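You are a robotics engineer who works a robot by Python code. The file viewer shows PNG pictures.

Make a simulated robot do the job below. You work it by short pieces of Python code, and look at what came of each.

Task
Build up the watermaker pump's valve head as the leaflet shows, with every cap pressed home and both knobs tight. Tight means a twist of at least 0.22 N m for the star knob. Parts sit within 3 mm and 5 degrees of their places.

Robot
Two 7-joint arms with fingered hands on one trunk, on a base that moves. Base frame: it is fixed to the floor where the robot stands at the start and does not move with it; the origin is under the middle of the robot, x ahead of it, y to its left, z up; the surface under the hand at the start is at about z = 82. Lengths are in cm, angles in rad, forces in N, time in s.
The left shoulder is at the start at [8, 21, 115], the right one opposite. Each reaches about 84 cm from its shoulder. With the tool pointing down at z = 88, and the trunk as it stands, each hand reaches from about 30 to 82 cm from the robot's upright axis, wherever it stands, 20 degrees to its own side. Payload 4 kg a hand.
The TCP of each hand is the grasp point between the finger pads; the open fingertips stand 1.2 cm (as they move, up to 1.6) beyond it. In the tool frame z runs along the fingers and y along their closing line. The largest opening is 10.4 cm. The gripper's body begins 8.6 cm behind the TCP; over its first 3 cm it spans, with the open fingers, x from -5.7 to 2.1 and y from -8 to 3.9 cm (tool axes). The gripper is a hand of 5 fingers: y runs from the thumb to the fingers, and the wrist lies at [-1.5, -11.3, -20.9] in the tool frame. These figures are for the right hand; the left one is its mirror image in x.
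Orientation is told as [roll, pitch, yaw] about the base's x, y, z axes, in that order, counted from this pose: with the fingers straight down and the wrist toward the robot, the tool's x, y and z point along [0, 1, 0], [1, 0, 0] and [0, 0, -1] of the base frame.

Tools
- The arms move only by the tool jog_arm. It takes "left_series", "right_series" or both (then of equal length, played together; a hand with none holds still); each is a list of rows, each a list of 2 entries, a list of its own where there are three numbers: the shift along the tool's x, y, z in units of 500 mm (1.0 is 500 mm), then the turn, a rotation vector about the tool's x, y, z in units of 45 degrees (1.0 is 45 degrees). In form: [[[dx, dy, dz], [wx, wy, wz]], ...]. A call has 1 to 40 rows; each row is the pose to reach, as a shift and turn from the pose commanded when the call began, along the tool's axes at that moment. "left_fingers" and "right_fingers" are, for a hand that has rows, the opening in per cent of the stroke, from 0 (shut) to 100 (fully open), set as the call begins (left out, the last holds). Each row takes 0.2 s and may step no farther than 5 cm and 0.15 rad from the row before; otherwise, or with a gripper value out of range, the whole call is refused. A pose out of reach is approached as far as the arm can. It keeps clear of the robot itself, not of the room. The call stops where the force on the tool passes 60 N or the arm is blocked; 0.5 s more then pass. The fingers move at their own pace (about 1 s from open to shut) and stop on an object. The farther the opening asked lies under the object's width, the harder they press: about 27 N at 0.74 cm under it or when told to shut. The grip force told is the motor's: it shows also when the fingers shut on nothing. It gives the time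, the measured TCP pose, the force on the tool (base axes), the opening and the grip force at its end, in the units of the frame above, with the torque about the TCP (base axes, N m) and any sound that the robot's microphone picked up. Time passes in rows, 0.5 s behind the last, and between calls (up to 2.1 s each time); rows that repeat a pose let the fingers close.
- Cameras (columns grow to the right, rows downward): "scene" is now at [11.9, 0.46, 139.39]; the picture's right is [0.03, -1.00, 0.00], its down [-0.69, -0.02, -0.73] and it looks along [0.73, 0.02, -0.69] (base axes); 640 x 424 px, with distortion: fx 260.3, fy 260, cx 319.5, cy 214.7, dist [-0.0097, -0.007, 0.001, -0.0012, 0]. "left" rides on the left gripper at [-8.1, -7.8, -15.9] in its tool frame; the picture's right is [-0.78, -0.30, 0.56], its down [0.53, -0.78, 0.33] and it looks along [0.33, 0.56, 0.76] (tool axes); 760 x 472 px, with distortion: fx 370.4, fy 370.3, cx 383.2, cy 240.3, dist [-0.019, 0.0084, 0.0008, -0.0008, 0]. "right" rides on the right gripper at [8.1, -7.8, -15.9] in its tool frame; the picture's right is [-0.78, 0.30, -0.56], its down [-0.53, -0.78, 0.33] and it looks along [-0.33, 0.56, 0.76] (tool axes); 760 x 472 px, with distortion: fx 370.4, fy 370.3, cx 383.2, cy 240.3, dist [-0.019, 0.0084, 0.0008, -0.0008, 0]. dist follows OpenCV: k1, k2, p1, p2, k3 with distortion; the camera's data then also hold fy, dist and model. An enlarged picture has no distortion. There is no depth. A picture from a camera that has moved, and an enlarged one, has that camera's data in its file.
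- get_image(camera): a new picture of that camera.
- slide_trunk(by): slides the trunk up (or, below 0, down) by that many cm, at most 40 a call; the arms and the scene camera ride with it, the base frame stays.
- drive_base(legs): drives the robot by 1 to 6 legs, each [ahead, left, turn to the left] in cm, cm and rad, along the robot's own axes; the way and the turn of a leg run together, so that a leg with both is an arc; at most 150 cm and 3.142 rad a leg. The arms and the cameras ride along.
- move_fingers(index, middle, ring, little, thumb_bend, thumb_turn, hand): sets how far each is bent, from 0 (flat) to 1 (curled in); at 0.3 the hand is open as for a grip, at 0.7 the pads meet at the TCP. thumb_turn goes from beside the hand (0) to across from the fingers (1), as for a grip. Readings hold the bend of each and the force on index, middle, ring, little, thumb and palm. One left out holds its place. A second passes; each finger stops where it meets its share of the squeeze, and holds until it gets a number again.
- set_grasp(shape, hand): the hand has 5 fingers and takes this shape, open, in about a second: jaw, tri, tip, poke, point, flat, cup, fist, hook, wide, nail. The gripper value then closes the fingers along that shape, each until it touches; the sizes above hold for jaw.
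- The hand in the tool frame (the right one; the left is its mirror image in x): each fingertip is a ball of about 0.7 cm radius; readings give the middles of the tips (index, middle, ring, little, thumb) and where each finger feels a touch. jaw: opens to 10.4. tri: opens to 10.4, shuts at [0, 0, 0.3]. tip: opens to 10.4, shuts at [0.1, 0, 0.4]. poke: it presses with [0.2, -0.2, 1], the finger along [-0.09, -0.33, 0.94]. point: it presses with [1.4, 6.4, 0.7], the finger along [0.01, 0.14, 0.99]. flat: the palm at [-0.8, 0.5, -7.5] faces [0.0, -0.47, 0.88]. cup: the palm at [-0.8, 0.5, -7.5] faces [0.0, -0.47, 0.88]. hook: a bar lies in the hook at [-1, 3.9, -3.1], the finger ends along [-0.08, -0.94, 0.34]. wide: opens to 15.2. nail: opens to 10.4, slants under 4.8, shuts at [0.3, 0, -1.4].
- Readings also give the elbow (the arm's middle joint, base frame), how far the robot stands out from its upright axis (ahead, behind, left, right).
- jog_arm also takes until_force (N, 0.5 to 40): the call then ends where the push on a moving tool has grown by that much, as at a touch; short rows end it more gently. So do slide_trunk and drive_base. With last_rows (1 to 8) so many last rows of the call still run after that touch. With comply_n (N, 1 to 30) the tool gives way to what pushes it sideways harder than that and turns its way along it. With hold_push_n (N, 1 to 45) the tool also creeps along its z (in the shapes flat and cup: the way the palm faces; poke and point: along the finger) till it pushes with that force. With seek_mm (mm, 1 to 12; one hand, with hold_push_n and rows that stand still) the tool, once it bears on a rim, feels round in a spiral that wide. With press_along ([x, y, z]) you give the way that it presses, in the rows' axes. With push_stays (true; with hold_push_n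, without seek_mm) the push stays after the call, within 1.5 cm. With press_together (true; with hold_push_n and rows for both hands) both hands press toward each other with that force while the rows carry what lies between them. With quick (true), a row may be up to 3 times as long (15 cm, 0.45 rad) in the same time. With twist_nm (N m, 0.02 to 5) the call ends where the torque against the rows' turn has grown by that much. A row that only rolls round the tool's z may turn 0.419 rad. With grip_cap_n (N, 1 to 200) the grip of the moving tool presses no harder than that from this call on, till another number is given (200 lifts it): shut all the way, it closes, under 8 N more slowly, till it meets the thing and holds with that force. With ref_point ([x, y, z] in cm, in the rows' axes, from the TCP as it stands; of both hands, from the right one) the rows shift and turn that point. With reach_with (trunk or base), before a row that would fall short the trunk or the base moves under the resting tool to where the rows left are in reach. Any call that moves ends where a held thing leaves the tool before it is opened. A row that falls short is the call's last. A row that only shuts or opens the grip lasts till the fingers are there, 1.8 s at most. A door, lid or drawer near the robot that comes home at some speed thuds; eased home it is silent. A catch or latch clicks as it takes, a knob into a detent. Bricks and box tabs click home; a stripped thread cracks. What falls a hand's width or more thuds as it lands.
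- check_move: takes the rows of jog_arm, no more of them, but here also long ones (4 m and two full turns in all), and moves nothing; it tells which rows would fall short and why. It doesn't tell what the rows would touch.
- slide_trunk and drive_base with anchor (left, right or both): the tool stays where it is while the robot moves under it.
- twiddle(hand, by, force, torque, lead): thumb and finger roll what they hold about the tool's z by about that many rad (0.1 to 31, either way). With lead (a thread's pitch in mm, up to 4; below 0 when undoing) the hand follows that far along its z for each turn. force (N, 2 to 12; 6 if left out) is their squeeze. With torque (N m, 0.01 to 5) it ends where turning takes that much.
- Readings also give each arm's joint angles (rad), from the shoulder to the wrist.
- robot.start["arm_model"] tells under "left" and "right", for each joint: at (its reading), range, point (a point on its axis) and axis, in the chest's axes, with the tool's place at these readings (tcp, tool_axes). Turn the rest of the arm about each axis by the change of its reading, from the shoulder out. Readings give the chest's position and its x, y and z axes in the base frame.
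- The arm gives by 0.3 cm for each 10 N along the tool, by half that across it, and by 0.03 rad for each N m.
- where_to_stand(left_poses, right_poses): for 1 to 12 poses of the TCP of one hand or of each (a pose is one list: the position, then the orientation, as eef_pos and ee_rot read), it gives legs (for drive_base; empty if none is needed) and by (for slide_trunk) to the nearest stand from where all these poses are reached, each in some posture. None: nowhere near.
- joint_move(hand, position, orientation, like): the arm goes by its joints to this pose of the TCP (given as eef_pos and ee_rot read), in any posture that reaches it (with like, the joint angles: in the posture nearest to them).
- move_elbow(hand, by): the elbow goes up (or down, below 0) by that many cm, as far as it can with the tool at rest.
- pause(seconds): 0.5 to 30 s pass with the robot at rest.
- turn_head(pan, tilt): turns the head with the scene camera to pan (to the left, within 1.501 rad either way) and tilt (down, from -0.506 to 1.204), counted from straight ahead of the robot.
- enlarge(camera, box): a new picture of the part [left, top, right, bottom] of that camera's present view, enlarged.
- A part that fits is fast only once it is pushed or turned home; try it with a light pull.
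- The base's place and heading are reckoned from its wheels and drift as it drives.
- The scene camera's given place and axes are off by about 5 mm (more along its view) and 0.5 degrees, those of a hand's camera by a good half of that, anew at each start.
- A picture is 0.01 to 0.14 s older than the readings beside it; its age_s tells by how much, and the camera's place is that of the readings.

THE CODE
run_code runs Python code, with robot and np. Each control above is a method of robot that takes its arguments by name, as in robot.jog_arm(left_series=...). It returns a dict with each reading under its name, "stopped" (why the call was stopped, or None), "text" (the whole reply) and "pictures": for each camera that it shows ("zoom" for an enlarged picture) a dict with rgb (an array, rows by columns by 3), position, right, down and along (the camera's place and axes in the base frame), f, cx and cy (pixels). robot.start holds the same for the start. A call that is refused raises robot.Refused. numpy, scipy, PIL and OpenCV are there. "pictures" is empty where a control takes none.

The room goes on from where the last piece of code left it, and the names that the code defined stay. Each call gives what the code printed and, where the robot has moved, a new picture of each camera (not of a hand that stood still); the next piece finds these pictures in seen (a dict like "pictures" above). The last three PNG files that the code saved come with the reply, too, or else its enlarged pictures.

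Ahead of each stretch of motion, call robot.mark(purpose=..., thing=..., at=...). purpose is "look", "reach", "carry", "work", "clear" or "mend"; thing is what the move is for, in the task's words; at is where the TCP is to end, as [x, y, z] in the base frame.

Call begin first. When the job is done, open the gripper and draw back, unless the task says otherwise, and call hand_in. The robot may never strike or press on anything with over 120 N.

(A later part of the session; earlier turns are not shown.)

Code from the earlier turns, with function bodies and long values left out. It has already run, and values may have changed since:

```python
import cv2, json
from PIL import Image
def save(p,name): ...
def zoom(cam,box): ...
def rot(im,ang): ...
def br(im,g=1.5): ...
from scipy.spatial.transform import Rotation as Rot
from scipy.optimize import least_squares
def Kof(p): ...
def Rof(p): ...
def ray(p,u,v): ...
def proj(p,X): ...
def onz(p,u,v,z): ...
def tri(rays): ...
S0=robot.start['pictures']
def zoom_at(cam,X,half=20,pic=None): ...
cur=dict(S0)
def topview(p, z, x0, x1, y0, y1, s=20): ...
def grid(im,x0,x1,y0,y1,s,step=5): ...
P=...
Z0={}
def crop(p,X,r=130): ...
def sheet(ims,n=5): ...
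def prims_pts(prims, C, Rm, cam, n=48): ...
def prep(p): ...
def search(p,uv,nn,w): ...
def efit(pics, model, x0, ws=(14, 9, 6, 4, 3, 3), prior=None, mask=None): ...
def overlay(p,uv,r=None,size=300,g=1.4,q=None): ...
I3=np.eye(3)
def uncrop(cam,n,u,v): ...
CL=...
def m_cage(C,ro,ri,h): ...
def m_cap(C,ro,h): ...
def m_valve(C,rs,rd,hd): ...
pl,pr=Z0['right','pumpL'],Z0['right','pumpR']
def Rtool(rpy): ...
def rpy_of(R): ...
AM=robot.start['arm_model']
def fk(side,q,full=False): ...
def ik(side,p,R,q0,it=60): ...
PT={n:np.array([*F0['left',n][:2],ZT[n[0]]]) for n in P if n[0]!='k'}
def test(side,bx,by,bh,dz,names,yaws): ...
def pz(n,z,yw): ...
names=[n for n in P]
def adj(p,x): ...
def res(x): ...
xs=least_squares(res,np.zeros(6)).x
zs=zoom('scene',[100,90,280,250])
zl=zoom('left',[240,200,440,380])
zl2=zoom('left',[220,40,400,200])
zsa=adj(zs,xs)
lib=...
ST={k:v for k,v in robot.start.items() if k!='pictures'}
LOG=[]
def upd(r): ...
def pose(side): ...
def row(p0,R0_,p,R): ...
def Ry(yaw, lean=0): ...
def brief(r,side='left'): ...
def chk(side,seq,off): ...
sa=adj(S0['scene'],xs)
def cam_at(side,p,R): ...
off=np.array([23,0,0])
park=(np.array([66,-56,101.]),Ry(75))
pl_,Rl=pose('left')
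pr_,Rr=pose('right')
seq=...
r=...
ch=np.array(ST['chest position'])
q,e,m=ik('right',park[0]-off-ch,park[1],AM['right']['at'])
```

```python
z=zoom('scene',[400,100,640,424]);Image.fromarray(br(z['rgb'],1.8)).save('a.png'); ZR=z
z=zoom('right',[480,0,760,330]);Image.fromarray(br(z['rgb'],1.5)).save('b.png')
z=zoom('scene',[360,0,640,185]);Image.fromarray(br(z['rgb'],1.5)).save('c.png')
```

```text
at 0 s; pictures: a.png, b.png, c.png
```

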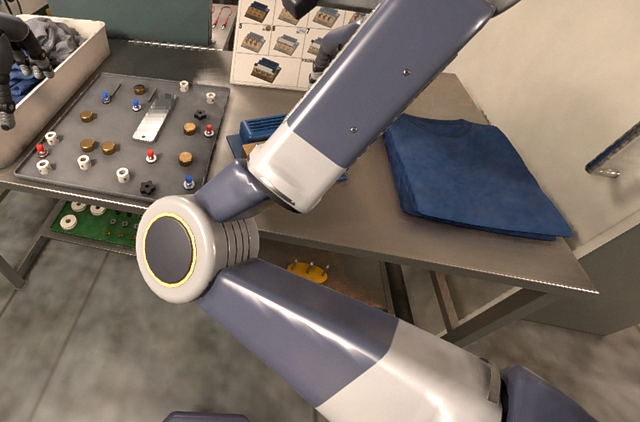

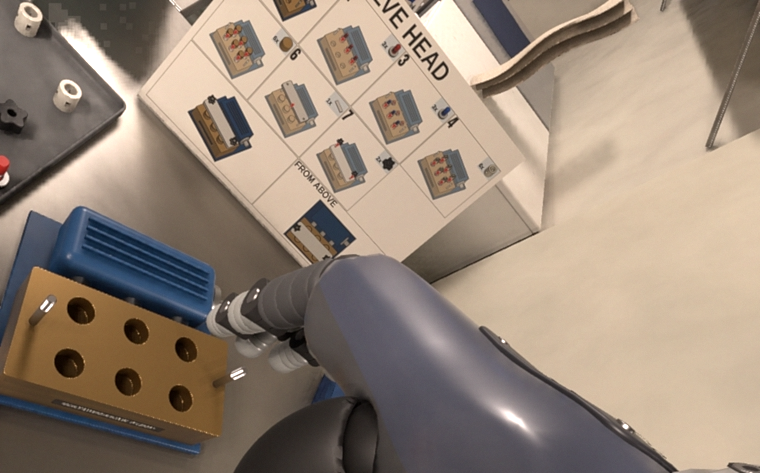

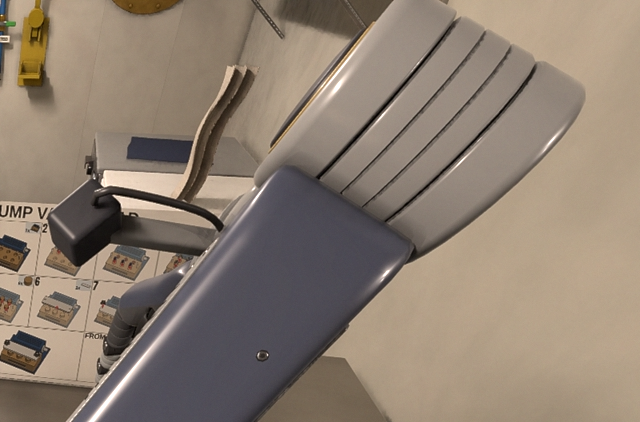

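```python
za=adj(ZR,xs)
print('wall foot',onz(za,530,319,0),onz(za,603,334,0),onz(za,638,315,0), 'towel',onz(za,385,140,85),onz(za,405,212,85),onz(za,570,235,85))
ch=np.array(ST['chest position'])
qm=np.array(AM['left']['at'])
T,A,pts,_=fk('right',qm,True); print(T+ch,pts[3]+ch)
tgt=np.array([63,-18,90.])
def camq(q):
    T,A,pts,_=fk('right',q,True); T=T+ch+off; pts=pts+ch+off
    return T,A,pts,cam_at('right',T,A)
def cost(q):
    T,A,pts,c=camq(q); uv=proj(c,tgt)[0]
    rg=np.array(AM['right']['range']); mid=rg.mean(1);hw=(rg[:,1]-rg[:,0])/2
    return np.concatenate([(uv-[270,170])/25,[max(0,T[1]+51)*2,max(0,101-T[2]),max(0,-72-pts[:,1].min()),max(0,100-pts[3,2])*.5,max(0,pts[3,1]+42)*.5,(np.linalg.norm(c['position']-tgt)-45)*.1,max(0,c['position'][1]+52)],((q-mid)/hw)**3*3,(q-qm)*.3])
for s in range(3):
    q0=qm+np.random.RandomState(s).randn(7)*.3*(s>0)
    so=least_squares(cost,q0); T,A,pts,c=camq(so.x)
    print(round(so.cost,2),so.x,'T',T,'rpy',rpy_of(A),'elbow',pts[3],'wrist',pts[5],'cam',c['position'],proj(c,tgt))
    if s==0: qpark=so.x;park=(T,A)
```

```text
wall foot [  60.89 -128.94    0.  ] [  56.42 -153.47    0.  ] [  64.08 -173.48    0.  ] towel [ 71.73 -42.7   85.  ] [ 50.25 -38.8   85.  ] [ 46.13 -67.67  85.  ]
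[ 47.4  -25.35 114.01] [ 27.54 -43.53 111.35]
7.17 [ 1.49  1.42 -1.18  0.79  2.24 -1.96 -1.15] T [ 58.88 -50.89 100.99] rpy [ 0.42 -0.31  0.78] elbow [ 31.52 -50.49 109.49] wrist [ 54.12 -69.51 115.13] cam [ 48.92 -59.21 115.41] [[252.41 155.7 ]]
7.17 [ 1.49  1.42 -1.18  0.79  2.24 -1.96 -1.15] T [ 58.88 -50.89 100.99] rpy [ 0.42 -0.31  0.78] elbow [ 31.52 -50.49 109.49] wrist [ 54.12 -69.51 115.13] cam [ 48.92 -59.21 115.41] [[252.41 155.7 ]]
7.17 [ 1.49  1.42 -1.18  0.79  2.24 -1.96 -1.15] T [ 58.88 -50.89 100.99] rpy [ 0.42 -0.31  0.78] elbow [ 31.52 -50.49 109.49] wrist [ 54.12 -69.51 115.13] cam [ 48.92 -59.21 115.41] [[252.41 155.7 ]]
at 0 s; pictures: none, as the robot has not moved
```

```python
print('edge azimuth',onz(za,575,255,0),onz(za,640,222,0))
pp=park[0]-off
robot.mark(purpose='clear',thing="watermaker pump",at=[float(v) for v in pp])
r=upd(robot.joint_move(hand='right',position=[float(v) for v in pp],orientation=[float(v) for v in rpy_of(park[1])],like=[float(v) for v in qpark]))
brief(r,'right'); print(r['right_joint angles'],r['right_elbow'],r['stands out'])
robot.mark(purpose='reach',thing='red valve',at=[70.7,25.6,113.8])
r=upd(robot.set_grasp(shape='tip',hand='left')); brief(r); print(r['left_fingertips'],r['left_bend'])
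```

```text
edge azimuth [  89.82 -168.76    0.  ] [ 109.25 -215.33    0.  ]
t 5.4 stopped None | eef_pos [35.93, -50.76, 101.0] ee_rot [0.413, -0.313, 0.786] wrist_force [-0.3, 0.8, -0.5] wrist_torque [-0.01, -0.05, 0.03] width 10.36 grasp_force 0.1 finger forces [0.0, 0.0, 0.0, 0.0, 0.0, 0.1]
[1.501, 1.408, -1.164, 0.813, 2.229, -1.962, -1.141] [8.11, -50.34, 109.66] [55.3, 27.0, 51.2, 75.3]
t 6.3 stopped None | eef_pos [47.71, 25.3, 113.89] ee_rot [0.0, 0.003, 0.0] wrist_force [-0.1, -0.5, 0.2] wrist_torque [0.0, 0.04, -0.03] width 9.88 grasp_force 0.1 finger forces [0.0, 0.1, 0.0, 0.0, 0.0, 0.0]
[[0.06, 5.81, 0.27], [0.87, -0.42, -4.35], [2.5, -0.66, -5.26], [3.6, -0.9, -5.54], [-0.03, -5.93, 0.22]] [0.31, 0.9, 0.93, 0.92, 0.33, 0.97]
at 6 s; pictures: scene, right, left
```

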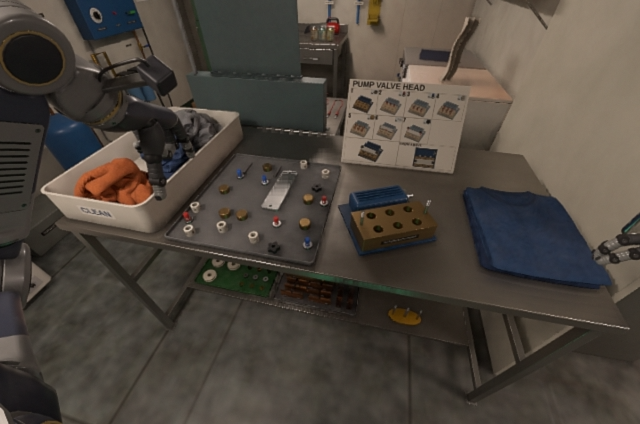

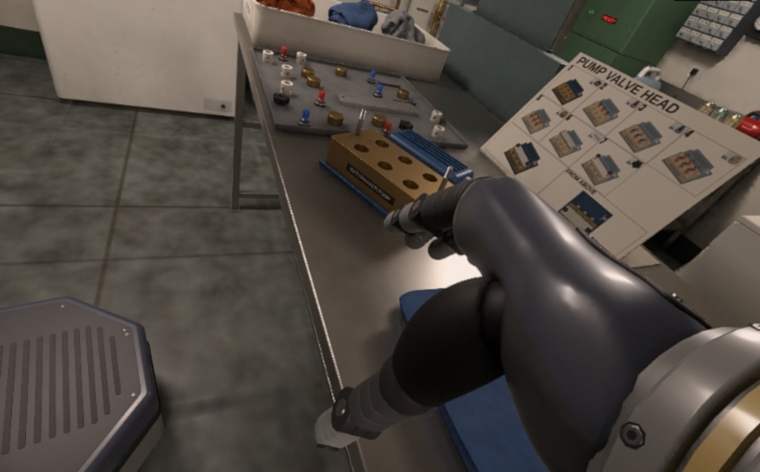

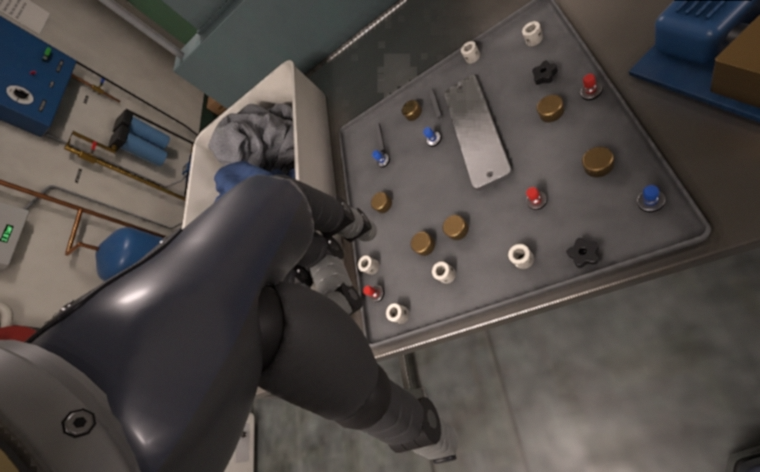

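```python
cur.update({k:v for k,v in seen.items() if k!='zoom'})
Z1={}
Z1['a']=zoom('right',[245,40,372,119]);Z1['b']=zoom('right',[325,55,452,134]);Z1['c']=zoom('right',[320,100,480,200]);Z1['bin']=zoom('right',[240,0,460,110])
Z1['leaf']=zoom('scene',[340,75,470,175]);Z1['spump']=zoom('scene',[336,183,443,254])
Image.fromarray(br(Z1['a']['rgb'],1.7)).save('a.png');Image.fromarray(br(Z1['b']['rgb'],1.7)).save('b.png');Image.fromarray(np.vstack([br(Z1['c']['rgb'],1.6)[:470],br(Z1['bin']['rgb'],1.2)])).save('c.png')
```

```text
at 6 s; pictures: a.png, b.png, c.png
```

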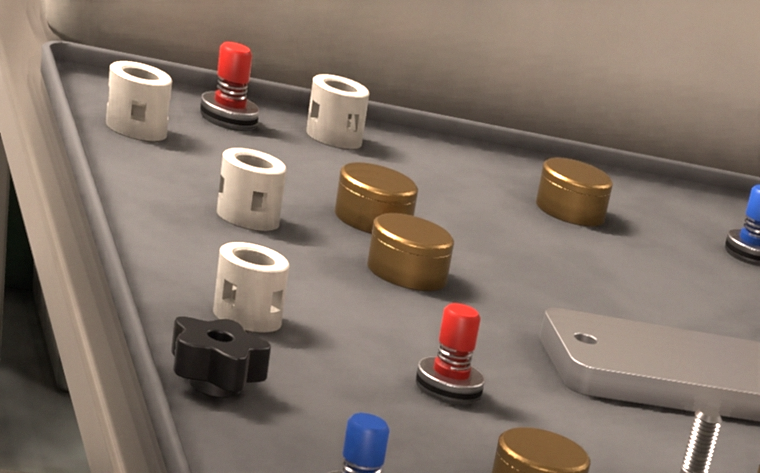

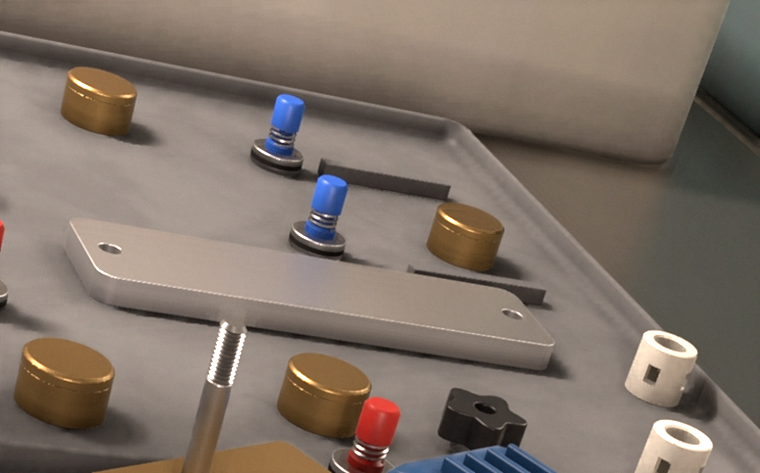

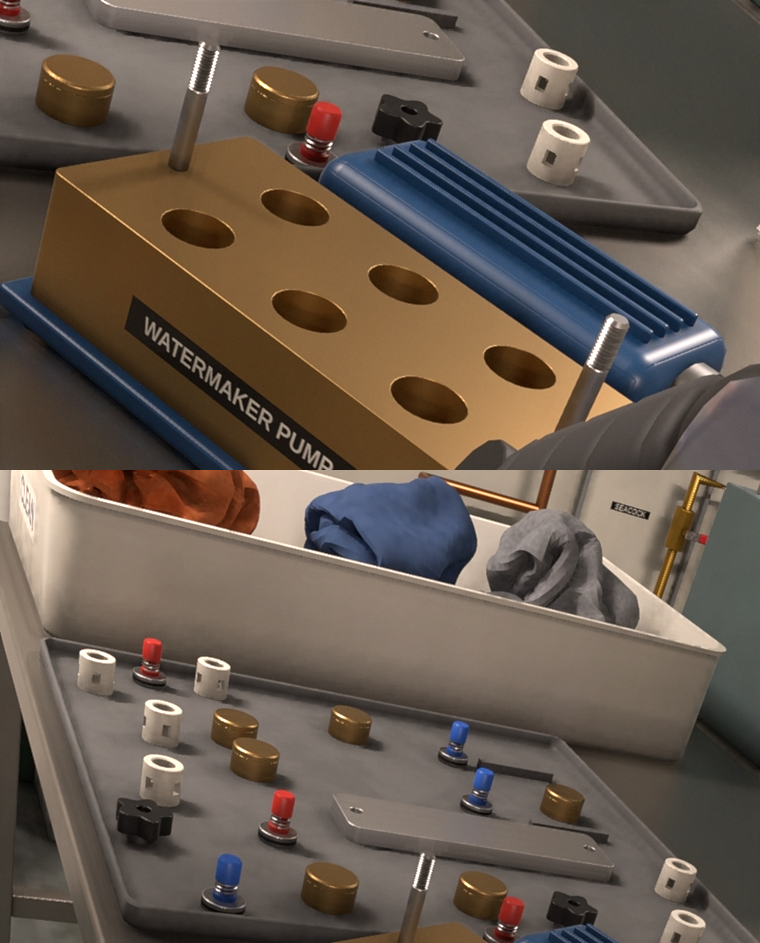

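```python
def plane(p,a,b):
    o,d1=ray(p,*a);_,d2=ray(p,*b); n=np.cross(d1,d2); return o,n/np.linalg.norm(n)
o,n=plane(zl,(286,150),(289,222))
for uv in [(100,40),(200,62),(400,105)]:
    oo,d=ray(Z1['bin'],*uv); print('rim',oo+d*np.dot(o-oo,n)/np.dot(d,n))
print('motor rib',tri([ray(Z1['c'],377,150),ray(Z0['right','pumpC'],492,210)]),tri([ray(Z0['left','motor'],474,92),ray(Z0['right','pumpC'],492,210)]))
print('B1',tri([ray(Z1['c'],198,228),ray(pl,312,378)]),'R3',tri([ray(Z1['c'],520,367),ray(pr,417,153)]),'S2',tri([ray(Z1['c'],619,319),ray(pr,660,242)]))
print('plate holes',tri([ray(Z1['b'],110,248),ray(Z0['left','plate'],398,394)]),tri([ray(Z1['b'],513,314),ray(Z0['left','plate'],290,79)]))
r=upd(robot.drive_base(legs=[[23,0,0]])); brief(r); print(r['robot x, y, heading'],r['chest position'])
```

```text
rim [64.65 49.63 91.72]
rim [72.05 48.01 91.87]
rim [88.31 44.37 92.3 ]
motor rib (array([70.02, -9.05, 88.49]), [0.04641950350246598, 0.04641950350245404]) (array([69.5 , -9.02, 89.25]), [0.0015141232192498794, 0.001514123219212366])
B1 (array([ 59.43, -13.31,  87.72]), [0.00563581804568227, 0.0056358180456958056]) R3 (array([ 67.39, -22.79,  87.67]), [0.0076241115665973275, 0.0076241115666057565]) S2 (array([ 65.85, -27.11,  92.46]), [0.04800730786530662, 0.04800730786531171])
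plate holes (array([72.92, 18.06, 83.08]), [0.06962306965561414, 0.06962306965561367]) (array([91.53, 14.17, 83.02]), [0.0729045675877851, 0.0729045675877873])
t 8.6 stopped None | eef_pos [70.37, 25.97, 113.87] ee_rot [-0.001, 0.006, 0.012] wrist_force [-0.5, -0.6, 0.0] wrist_torque [-0.03, 0.01, 0.0] width 9.88 grasp_force 0.0 finger forces [0.0, 0.0, 0.1, 0.1, 0.0, 0.0]
[22.6, -0.09, 0.008] [23.34, 0.01, 114.99]
at 9 s; pictures: scene, right, left
```

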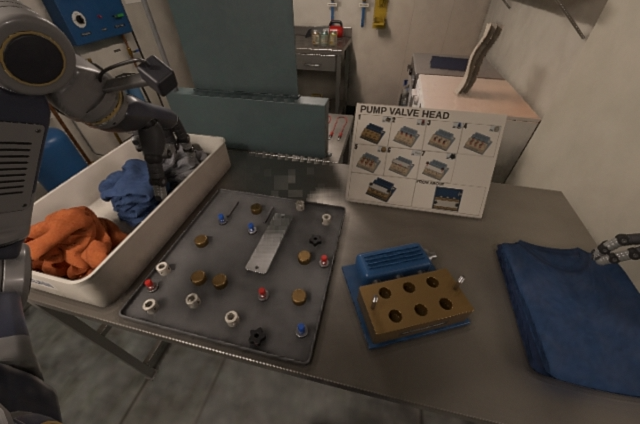

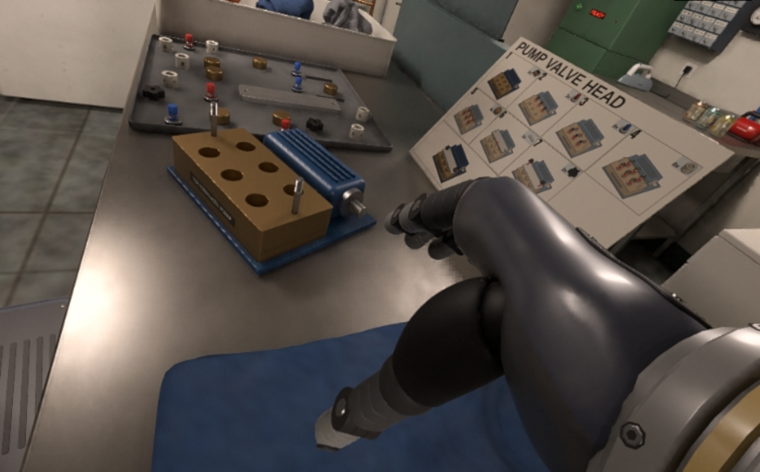

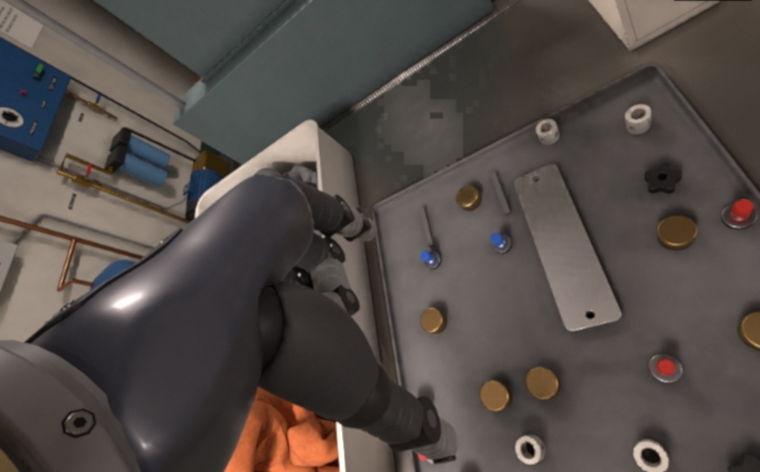

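```python
cur.update({k:v for k,v in seen.items() if k!='zoom'})
def zat(cam,X,mag=6):
    h=cur[cam]['rgb'].shape[0]
    z=zoom_at(cam,X,half=h/mag/2); 
    if cam!='scene': z['tcp']=pose(cam)
    return z
p,R=pose('left'); tips=np.array(ST['left_fingertips'])@R.T+p
print(cur['left']['position'],R.T@(cur['left']['position']-p), (Rof(cur['left'])@R).round(4))
ims=[]
for i in (0,4):
    z=zat('left',tips[i]); X,_,_=prims_pts([('c',0,.7,'all')],tips[i],Rof(z).T,z['position']); 
    d=tips[i]-z['position']; d/=np.linalg.norm(d); a=np.cross(d,[0,0,1]);a/=np.linalg.norm(a);b=np.cross(d,a)
    X=tips[i]+.7*(np.outer(np.cos(np.arange(40)*.157),a)+np.outer(np.sin(np.arange(40)*.157),b))
    ims.append(overlay(z,proj(z,X),r=220,size=500,g=2))
Image.fromarray(np.hstack(ims)).save('a.png')
DIM=dict(g=(1.275,.747,2.27),c=(1.67,1.85),v=(.695,1.27,2.42))
def model_of(n,C,Rm=I3):
    if n[0]=='g': m=m_cage(C,*DIM['g'])
    elif n[0]=='c': m=m_cap(C,*DIM['c'])
    else: m=m_valve(C,*DIM['v'])
    return [(m[0][0],C,Rm)]
ims=[];Z2={}
for n in ['r1','r2','b2','b3','g1','g2','g5','g6','c2','c3','c5','c6']:
    z=zat('left',PT[n]-[0,0,1]); Z2[n]=z
    x,inf=efit([z],lambda x:model_of(n,[x[0],x[1],PT[n][2]]),PT[n][:2],ws=(30,20,12,6,4,3))
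    x3,inf3=efit([z],lambda x:model_of(n,x),[*x,PT[n][2]],ws=(4,3,3))
    print(n,x,x-PT[n][:2],x3,inf['inl'],inf['n']); ims.append(overlay(z,inf['uv'][0],size=200))
Image.fromarray(sheet(ims,6)).save('b.png')
```

```text
[ 62.8   17.84 129.74] [ -8.05  -7.76 -15.82] [[-0.77 -0.3   0.56]
 [ 0.54 -0.77  0.33]
 [ 0.33  0.56  0.76]]
r1 [65.1  15.08] [-0.12  0.06] [65.04 15.13 86.33] 14 73
r2 [74.39  1.27] [-0.6   0.13] [74.3   1.4  85.86] 59 73
b2 [84.98 22.49] [-0.63  0.04] [84.86 22.47 85.76] 69 73
b3 [88.43 32.28] [-0.62  0.02] [88.26 32.18 85.79] 69 73
g1 [58.59 20.57] [-0.49  0.09] [58.61 20.57 84.98] 123 136
g2 [62.85 30.81] [0.05 0.2 ] [62.85 30.78 84.86] 26 136
g5 [89.49  1.17] [-0.59  0.12] [89.44  1.2  84.89] 135 136
g6 [95.44  9.56] [-0.6   0.08] [95.34  9.58 84.94] 131 136
c2 [75.59  6.48] [-0.6   0.12] [75.47  6.59 84.74] 33 64
c3 [67.89 26.54] [-0.37  0.28] [67.89 26.54 84.3 ] 37 64
c5 [80.09 35.59] [-0.58  0.04] [79.99 35.48 84.53] 53 64
c6 [94.9 23.4] [0.53 0.24] [93.93 23.23 85.78] 25 64
at 9 s; pictures: a.png, b.png
```

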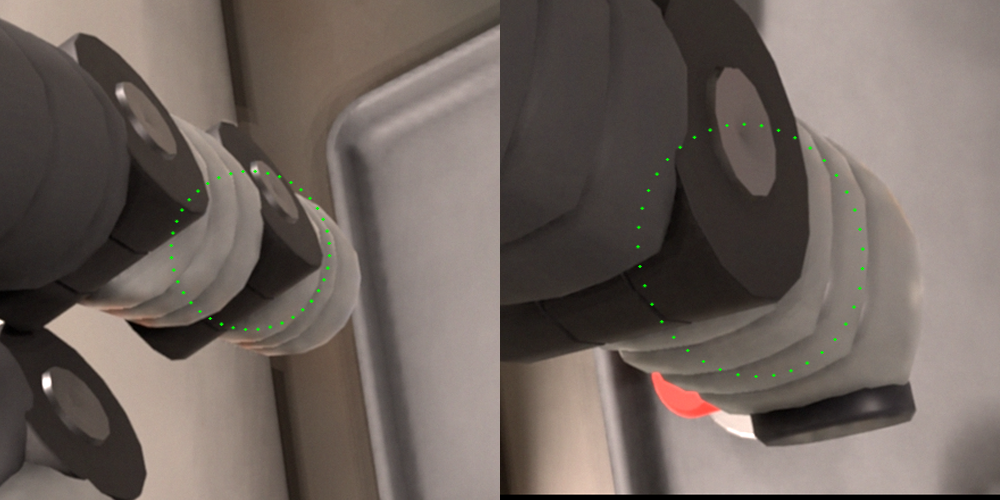

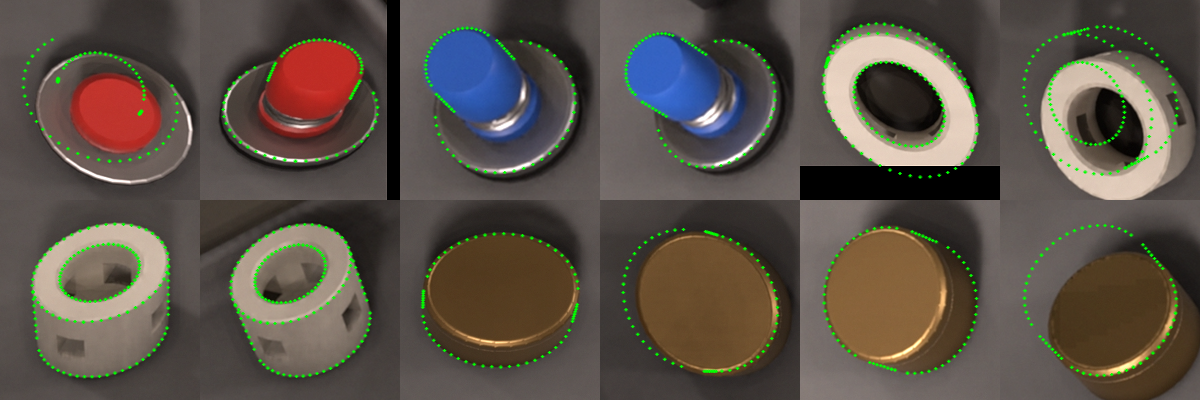

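```python
lib=r'''
def coarse(p,model,x0,rng=.8,step=.06,mask=None):
    g=prep(p)
    if '_gx' not in p:
        gg=cv2.GaussianBlur(g,(0,0),1.5); p['_gx']=cv2.Sobel(gg,cv2.CV_32F,1,0)/8; p['_gy']=cv2.Sobel(gg,cv2.CV_32F,0,1)/8
    L=[prims_pts(pr,np.array(C,float),Rm,p['position']) for pr,C,Rm in model(np.array(x0,float))]
    X=np.vstack([l[0] for l in L]);T=np.vstack([l[1] for l in L])
    uv=proj(p,X); t=proj(p,X+.01*T)-uv; t/=np.linalg.norm(t,axis=1)[:,None]+1e-12; nn=np.stack([t[:,1],-t[:,0]],1)
    s=np.arange(-rng,rng+1e-6,step); D=np.array([(a,b,0) for a in s for b in s])
    U=proj(p,(X[None]+D[:,None]).reshape(-1,3)).reshape(len(D),len(X),2).astype(np.float32)
    gx=cv2.remap(p['_gx'],U[...,0],U[...,1],cv2.INTER_LINEAR);gy=cv2.remap(p['_gy'],U[...,0],U[...,1],cv2.INTER_LINEAR)
    dn=np.linalg.norm(gx*nn[None,:,0:1]+gy*nn[None,:,1:2],axis=2); dt=np.linalg.norm(gx*t[None,:,0:1]+gy*t[None,:,1:2],axis=2)
    sc=np.minimum(np.maximum(dn-2*dt,0),5).sum(1)
    x=np.array(x0,float); x[:2]+=D[np.argmax(sc),:2]; return x
def locate(p,mod,C0,rng=.8,free=False):
    x=coarse(p,mod,C0,rng,step=max(.025,rng/16)); z=x[2]
    k=max(1,p['f']/np.linalg.norm(np.array(C0)-p['position'])/50)
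    y,inf=efit([p],lambda y:mod(np.array([y[0],y[1],z])),x[:2],ws=(6*k,4*k,3*k,3)); x=np.array([*y,z])
    if free: x,inf=efit([p],mod,x,ws=(4*k,3*k,4,3,3))
    return x,inf
def curve(pts,rad):
    pts=[np.array(p,float) for p in pts]; out=[pts[0]]
    for i in range(1,len(pts)-1):
        a,b,c=pts[i-1],pts[i],pts[i+1]; la,lc=np.linalg.norm(a-b),np.linalg.norm(c-b)
        r=rad[i-1] if hasattr(rad,'__len__') else rad
        ra=min(r,la*(.75 if i==1 else .5));rc=min(r,lc*(.75 if i==len(pts)-2 else .5))
        s=b+(a-b)/la*ra;e=b+(c-b)/lc*rc
        out+=[(1-t)**2*s+2*t*(1-t)*b+t*t*e for t in np.linspace(0,1,15)]
    out.append(pts[-1]); return np.array(out)
def plan(side,wps,R1=None,rad=6,v=4.0,w=.11,rs=(0,1),nmin=2):
    p0,Ra=pose(side); R1=Ra if R1 is None else R1
    C=curve([p0]+list(wps),rad); s=np.concatenate([[0],np.cumsum(np.linalg.norm(np.diff(C,axis=0),axis=1)+1e-9)]); Lc=s[-1]
    rv=Rot.from_matrix(Ra.T@R1).as_rotvec()
    for n in range(nmin,41):
        t=np.arange(n+1)/n; k=min(.5,3.5/n)
        tt=np.linspace(0,1,401); vel=np.sin(np.pi/2*np.clip(np.minimum(tt,1-tt)/k,0,1)); u=np.cumsum(vel); u=np.interp(t,tt,(u-u[0])/(u[-1]-u[0]))
        Pp=np.stack([np.interp(u*Lc,s,C[:,j]) for j in range(3)],1)
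        f=np.clip((u-rs[0])/(rs[1]-rs[0]),0,1); f=.5*f+.5*f*f*(3-2*f)
        if np.linalg.norm(np.diff(Pp,axis=0),axis=1).max()<=v and np.diff(f).max()*np.linalg.norm(rv)<=w: break
    return [row(p0,Ra,Pp[i],Ra@Rot.from_rotvec(rv*f[i]).as_matrix()) for i in range(1,n+1)]
def go(wps,R1=None,side='left',fingers=None,rad=6,v=4.0,w=.11,rs=(0,1),nmin=2,check=True,hold=0,quiet=False,**kw):
    rows=plan(side,wps,R1,rad,v,w,rs,nmin); rows+= [rows[-1]]*hold
    if check:
        t=robot.check_move(**{side+'_series':rows})['text']
        if 'short' in t.split('\n')[0] and 'would fall short' in t: print(t); raise RuntimeError('short')
    a={side+'_series':rows}
    if fingers is not None: a[side+'_fingers']=float(fingers)
    r=upd(robot.jog_arm(**a,**kw))
    if not quiet: brief(r,side)
    return r
def mark(purpose,thing,at): robot.mark(purpose=purpose,thing=thing,at=[round(float(v),2) for v in at])
def fresh(*cams):
    for c in cams or ('left','right','scene'): cur[c]=robot.get_image(camera=c)['pictures'][c]
'''
open('lib4.py','w').write(lib); exec(lib)
F2={}
for n,z in Z2.items():
    x,inf=locate(z,lambda x:model_of(n,x),PT[n]+[-.6,.08,0],.4); F2[n]=x; print(n,x-PT[n],inf['inl'],inf['n'])
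PT0={k:v.copy() for k,v in PT.items()}
for n in PT: PT[n]=PT[n]+[-.58,.08,0]
hv=PT['r1']+[0,0,5]
mark('reach','red valve',PT['r1'])
print(robot.check_move(left_series=plan('left',[hv+[0,0,5],hv],Ry(-25)))['text'])
r=go([hv+[0,0,5],hv],Ry(-25),fingers=40); print(r['left_fingertips'],r['left_joint angles'],r['left_elbow'],r['chest position'])
```

```text
r1 [-0.57  0.1   0.  ] 49 73
r2 [-0.6   0.13  0.  ] 62 73
b2 [-0.63  0.04  0.  ] 68 73
b3 [-0.62  0.01  0.  ] 69 73
g1 [-0.49  0.09  0.  ] 123 136
g2 [-0.48  0.08  0.  ] 133 136
g5 [-0.59  0.12  0.  ] 134 136
g6 [-0.6   0.07  0.  ] 128 136
c2 [-0.6   0.12  0.  ] 32 64
c3 [-0.6  -0.03  0.  ] 41 64
c5 [-0.58  0.04  0.  ] 53 64
c6 [-0.59  0.05  0.  ] 60 64
every row is in reach
left fingertips at the last pose, as now bent (base frame): [[69.8, 12.7, 90.3], [64.5, 16.2, 95.2], [64.8, 17.8, 96.0], [65.2, 18.9, 96.6], [59.1, 17.8, 90.3]]
t 11.7 stopped None | eef_pos [64.5, 15.26, 90.62] ee_rot [-0.001, -0.003, -0.437] wrist_force [0.2, -0.5, 0.1] wrist_torque [0.03, 0.04, 0.02] width 3.98 grasp_force 0.0 finger forces [0.0, 0.1, 0.0, 0.0, 0.0, 0.0]
    left joints allow a turn about the tool's z of: [3.665, -0.873]
[[-0.01, 2.81, 0.4], [0.89, -0.4, -4.69], [2.58, -0.73, -5.58], [3.74, -0.81, -6.21], [-0.02, -2.83, 0.23]] [1.098, 1.018, -1.44, 2.182, 0.855, -1.396, 0.478] [40.16, 44.96, 99.12] [23.1, -0.0, 115.17]
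at 12 s; pictures: scene, left
```

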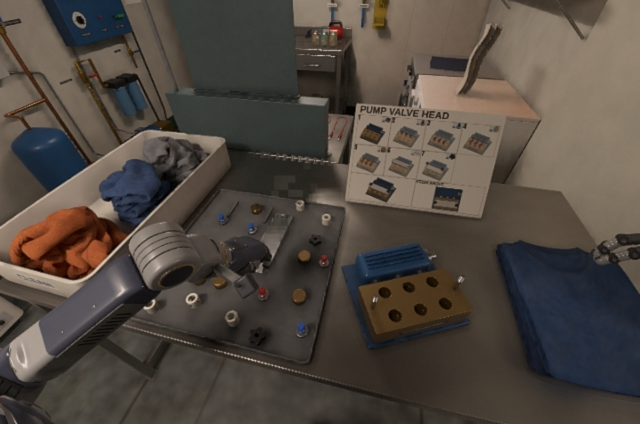

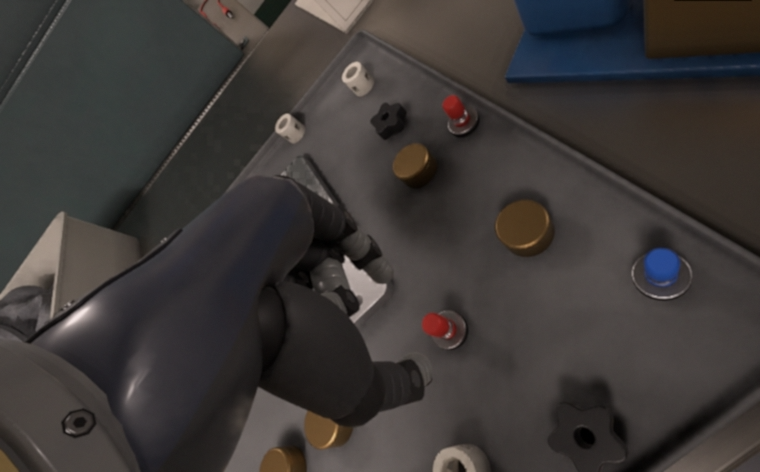

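```python
cur.update({k:v for k,v in seen.items() if k!='zoom'}); fresh('right')
Z3={};ims=[]
for n in ['r1','r2','b1','c1','c2','g5','g6']:
    z=zat('left',PT[n]-[0,0,1],mag=5 if n in('b1','c1') else 6); Z3[n]=z
    x,inf=locate(z,lambda x:model_of(n,x),PT[n],.6); x3,inf=efit([z],lambda x:model_of(n,x),x,ws=(6,4,3,3))
    print(n,x-PT[n],x3-PT[n],inf['inl'],inf['n']); ims.append(overlay(z,inf['uv'][0],size=300))
p,R=pose('left'); tips=np.array(ST['left_fingertips'])@R.T+p
def ball(z,c,r=.7):
    d=c-z['position']; d/=np.linalg.norm(d); a=np.cross(d,[0,0,1]);a/=np.linalg.norm(a);b=np.cross(d,a)
    return proj(z,c+r*(np.outer(np.cos(np.arange(40)*.157),a)+np.outer(np.sin(np.arange(40)*.157),b)))
Image.fromarray(sheet(ims,4)).save('a.png')
zf=zat('left',p+[0,0,-1],mag=2.5); Z3['fing']=zf
Image.fromarray(overlay(zf,np.vstack([ball(zf,tips[0]),ball(zf,tips[4])]),size=700,r=236,g=2)).save('b.png')
zr=zat('right',p+[0,0,-1]); Z3['Rfing']=zr
Image.fromarray(overlay(zr,np.vstack([ball(zr,tips[i]) for i in range(5)]+[proj(zr,PT['r1'])]),size=800,r=230,g=2)).save('c.png')
```

```text
r1 [0.16 0.25 0.  ] [0.14 0.24 0.04] 55 73
r2 [0.2  0.22 0.  ] [0.07 0.28 0.15] 66 73
b1 [0.17 0.17 0.  ] [ 0.19  0.14 -0.1 ] 47 73
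c1 [0.16 0.21 0.  ] [0.06 0.26 0.29] 52 64
c2 [0.19 0.23 0.  ] [ 0.2   0.23 -0.01] 49 64
g5 [0.13 0.26 0.  ] [-0.12  0.32  0.16] 125 136
g6 [0.12 0.24 0.  ] [-0.2   0.25  0.18] 120 136
at 12 s; pictures: a.png, b.png, c.png
```

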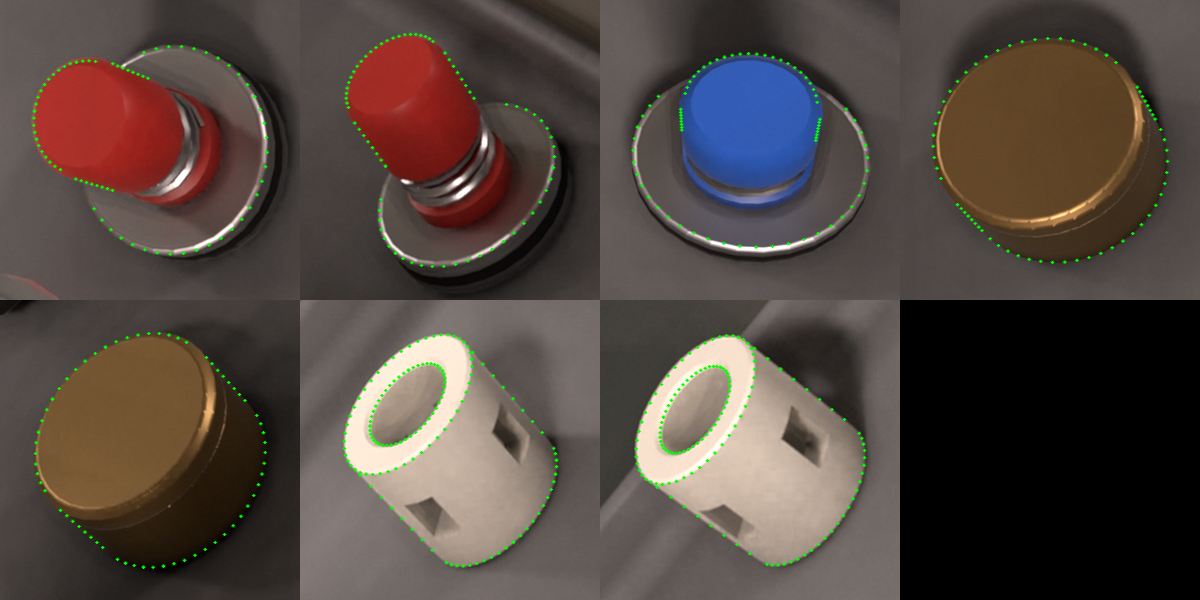

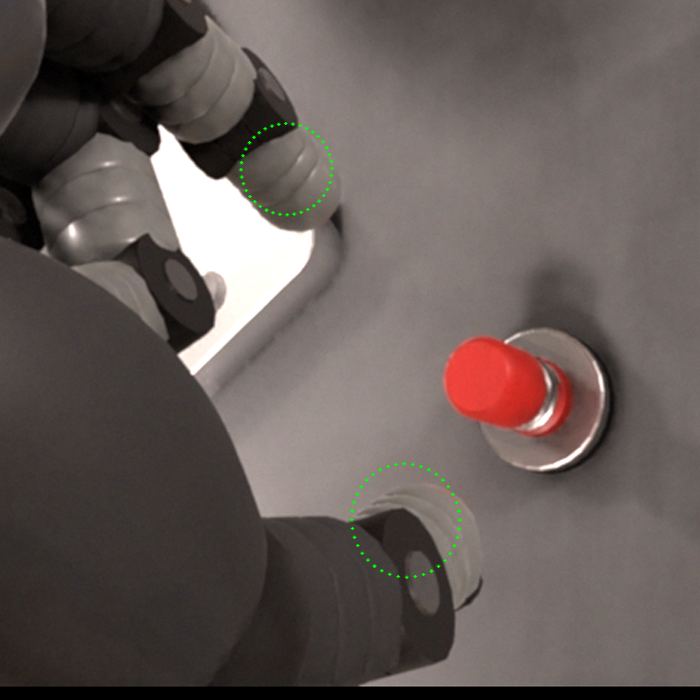

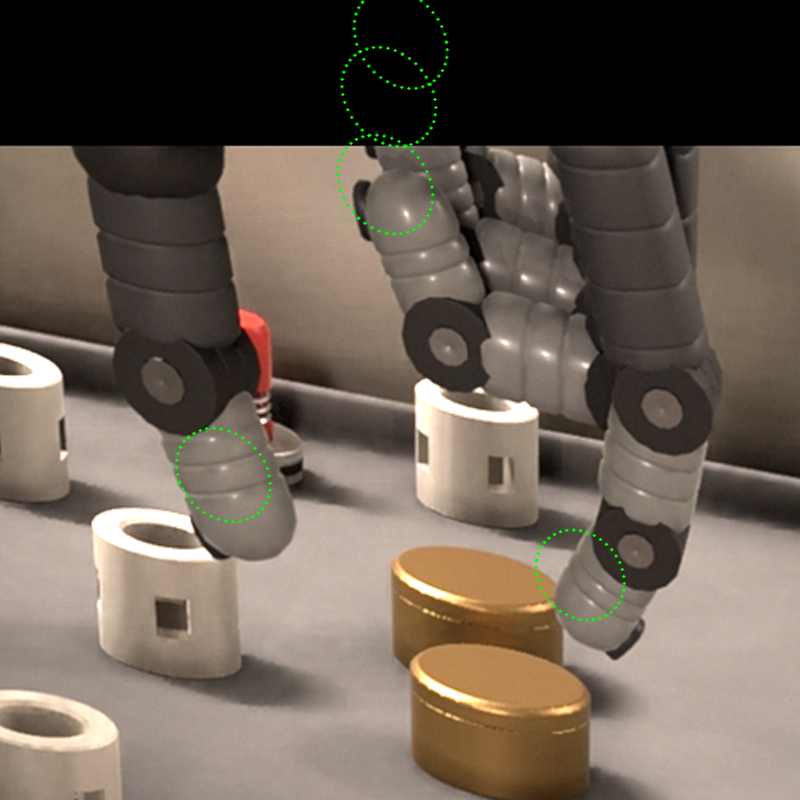

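```python
def uncropo(z,uvall,r,size,u,v):
    c=(uvall.min(0)+uvall.max(0))/2; s=size/(2*r); return (u-size/2)/s+c[0],(v-size/2)/s+c[1]
ua=np.vstack([ball(zf,tips[0]),ball(zf,tips[4])]); ub=np.vstack([ball(zr,tips[i]) for i in range(5)]+[proj(zr,PT['r1'])])
Lr={0:ray(zf,*uncropo(zf,ua,236,700,297,186)),4:ray(zf,*uncropo(zf,ua,236,700,428,540))}
sh=np.array([.16,.23,0])
ZRa={};ims=[];ob=[]
for n in ['r1','r2','b1','g1','g2','g3','g4','g5','g6','c3']:
    z=zr if n in('r1','g1','g2','g3','g4','c3') else zat('right',PT[n]-[0,0,1]); ZRa[n]=z
    x,inf=locate(z,lambda x:model_of(n,x),PT[n]+sh+[0,0,-.3],1.0)
    print(n,x-PT[n]-sh,inf['inl'],inf['n']); ims.append(overlay(z,inf['uv'][0],size=200))
    if inf['inl']>.6*inf['n']: ob.append((n,z,proj(z,x)[0]))
Image.fromarray(sheet(ims,5)).save('a.png')
def res(x): return np.concatenate([(proj(adj(z,x),PT[n]+sh)[0]-uv)/1.5 for n,z,uv in ob]+[x[:3]/.3,x[3:]/.006])
xr=least_squares(res,np.zeros(6),loss='soft_l1').x; print(xr[:3],np.degrees(xr[3:]),res(xr))
zra=adj(zr,xr)
for i,uv in {0:(597,606),4:(250,513)}.items():
    X,e=tri([Lr[i],ray(zra,*uncropo(zr,ub,230,800,*uv))]); print(i,X,e,'tool offset',R.T@(X-tips[i]))
```

```text
r1 [ 0.57 -0.19 -0.3 ] 46 73
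r2 [ 0.43 -0.18 -0.3 ] 50 73
b1 [ 0.58 -0.02 -0.3 ] 66 73
g1 [ 0.67 -0.53 -0.3 ] 126 136
g2 [ 0.69 -0.67 -0.3 ] 101 136
g3 [ 0.75 -0.72 -0.3 ] 116 136
g4 [ 0.66 -0.89 -0.3 ] 102 136
g5 [ 0.19 -0.73 -0.3 ] 128 136
g6 [ 0.15 -0.89 -0.3 ] 120 136
c3 [ 0.57 -0.5  -0.3 ] 56 64
[-0.2  -0.32  0.07] [ 0.25 -0.28  0.47] [ 0.73  1.3   0.84  1.44 -0.55  0.25 -1.29 -2.15 -0.53 -0.87  0.11 -0.17  0.28  0.51 -0.39 -1.41 -0.13 -0.43  1.06  0.67 -0.65 -1.06  0.22  0.71
 -0.83  1.37]
0 [66.71 14.16 90.16] [0.01663698138568379, 0.01663698138567335] tool offset [-0.05 -0.34  0.07]
4 [61.62 16.46 90.21] [0.030048730314402406, 0.03004873031438096] tool offset [-0.11 -0.29  0.17]
at 12 s; pictures: a.png
```

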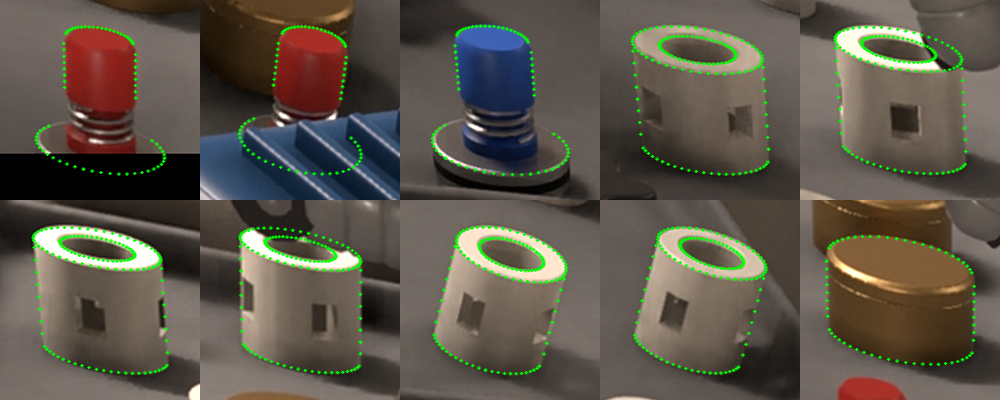

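```python
CORR=np.array([.08,.31,-.12])
def Lz(X,mag=6):
    z=zat('left',X,mag); z['nom']=np.array(z['position']); z['position']=z['nom']+pose('left')[1]@CORR; return z
def sync():
    cur.update({k:v for k,v in seen.items() if k!='zoom'})
ZT={'r':85.62,'b':85.62,'g':84.92,'c':84.48,'k':84.4}
for n in PT:
    if n in P: PT[n]=np.array([PT[n][0]+.58-.58+.16,PT[n][1]+.23,ZT[n[0]]])+[*(R@CORR)[:2],0]
def see(n,rng=.6,mag=6,show=True):
    z=Lz(PT[n]-[0,0,1],mag)
    x,inf=locate(z,lambda x:model_of(n,x),PT[n],rng); x3,inf3=efit([z],lambda x:model_of(n,x),x,ws=(6,4,3,3))
    p,R=pose('left'); print(n,'at',x,'d',x-PT[n],'free z %.2f'%x3[2],inf['inl'],'/',inf['n'],'tool',R.T@(x-p))
    if show: Image.fromarray(overlay(z,inf['uv'][0],size=400)).save('a.png')
    return x,inf,z
x,inf,z=see('r1'); PT['r1']=x
r=go([x+[0,0,-.17]],Ry(-25),fingers=30,v=2); print(r['left_fingertips'])
fresh('left','right')
x,inf,z=see('r1',.3)
p,R=pose('left');tips=np.array(ST['left_fingertips'])@R.T+p
Image.fromarray(overlay(z,np.vstack([inf['uv'][0],ball(z,tips[0]),ball(z,tips[4])]),size=600,r=300)).save('a.png')
zr=adj(zat('right',x),xr);Image.fromarray(overlay(zr,np.vstack([ball(zr,tips[0]),ball(zr,tips[4])]),size=600,r=110)).save('b.png')
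```

```text
r1 at [65.12 15.28 85.62] d [0.   0.01 0.  ] free z 85.68 55 / 73 tool [0.28 0.54 5.  ]
t 13.0 stopped None | eef_pos [65.19, 15.38, 85.34] ee_rot [-0.001, -0.001, -0.437] wrist_force [0.0, 0.8, 0.0] wrist_torque [0.02, 0.05, -0.02] width 3.09 grasp_force 0.1 finger forces [0.0, 0.0, 0.0, 0.0, 0.1, 0.1]
    left joints allow a turn about the tool's z of: [3.665, -1.047]
[[-0.06, 2.24, 0.39], [0.89, -0.4, -4.69], [2.47, -0.68, -5.56], [3.74, -0.81, -6.21], [0.09, -2.28, 0.29]]
r1 at [64.92 15.27 85.62] d [-0.19 -0.01  0.  ] free z 85.66 52 / 73 tool [-0.22 -0.19 -0.28]
at 13 s; pictures: scene, left, a.png, b.png
```

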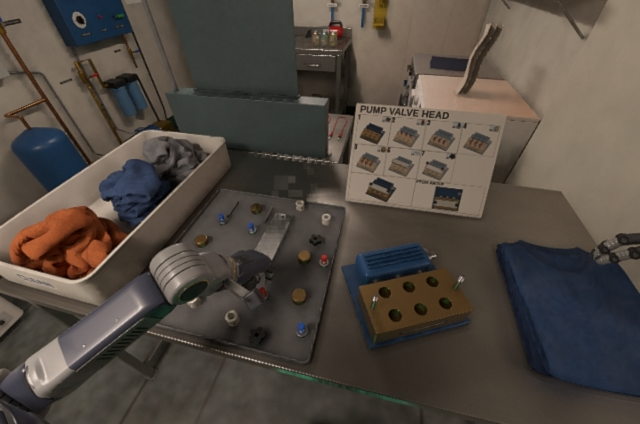

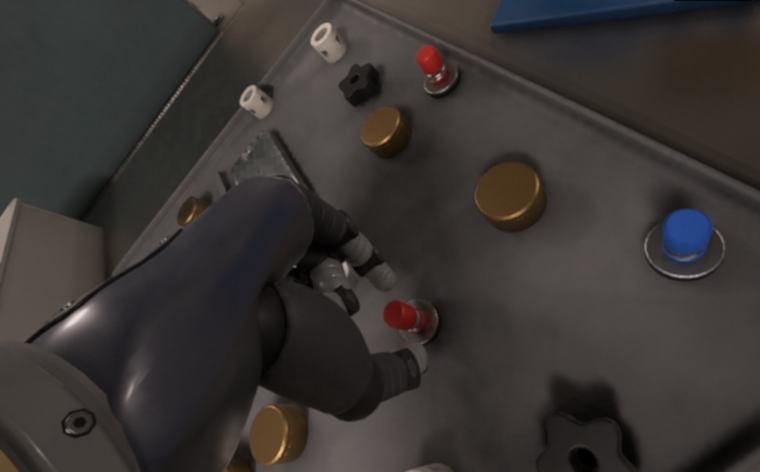

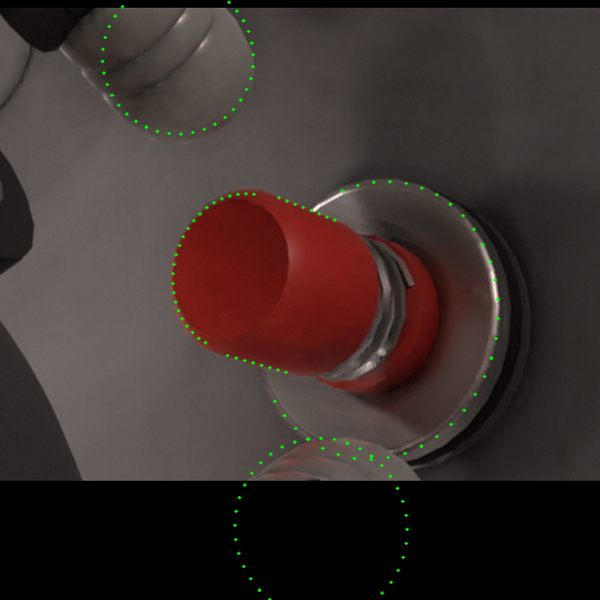

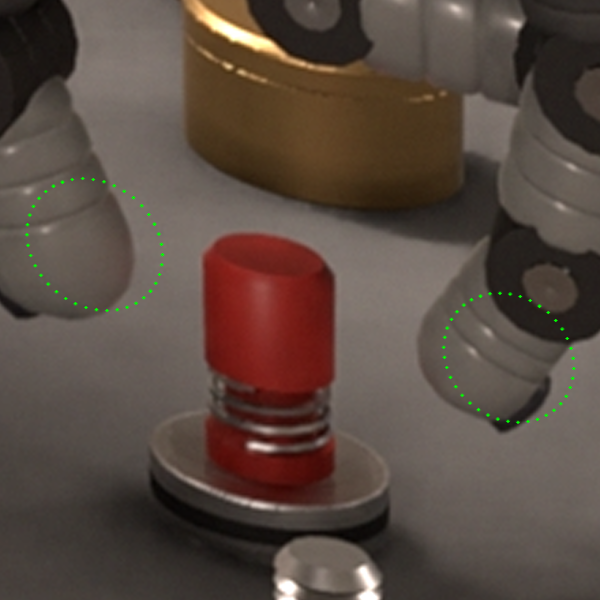

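```python
def step(d,side='left',n=1,quiet=False,**kw):
    # shift by d (base axes) in n rows
    p0,Ra=pose(side); rows=[row(p0,Ra,p0+np.array(d,float)*(i+1)/n,Ra) for i in range(n)]
    f=kw.pop('fingers',None); rows+=[rows[-1]]*kw.pop('hold',0)
    a={side+'_series':rows}
    if f is not None: a[side+'_fingers']=float(f)
    r=upd(robot.jog_arm(**a,**kw))
    if not quiet: brief(r,side)
    return r
PT['r1']=x; p,R=pose('left'); d=x+[0,0,-.17]-p; print(d)
r=step(d); print(pose('left')[0]-p, r['chest position'],r['left_joint angles'])
fresh('left'); x,inf,z=see('r1',.3)
print([ (l['chest position'],l['robot x, y, heading']) for l in LOG[-4:]])
```

```text
[-0.27 -0.11  0.11]
t 13.4 stopped None | eef_pos [64.9, 15.18, 85.62] ee_rot [-0.001, -0.003, -0.438] wrist_force [-0.7, -0.2, 0.3] wrist_torque [0.02, 0.02, -0.02] width 3.18 grasp_force 0.1 finger forces [0.1, 0.0, 0.0, 0.1, 0.1, 0.1]
    left joints allow a turn about the tool's z of: [3.665, -1.047]
[-0.29 -0.2   0.28] [23.1, 0.11, 114.93] [1.18, 0.918, -1.62, 2.124, 0.714, -1.264, 0.426]
r1 at [65.01 15.3  85.62] d [0.09 0.03 0.  ] free z 85.66 47 / 73 tool [0.16 0.05 0.  ]
[([23.34, 0.01, 114.99], [22.6, -0.09, 0.008]), ([23.1, -0.0, 115.17], [22.6, -0.1, 0.008]), ([23.11, 0.12, 114.93], [22.6, -0.09, 0.008]), ([23.1, 0.11, 114.93], [22.6, -0.09, 0.008])]
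at 13 s; pictures: scene, left, a.png
```

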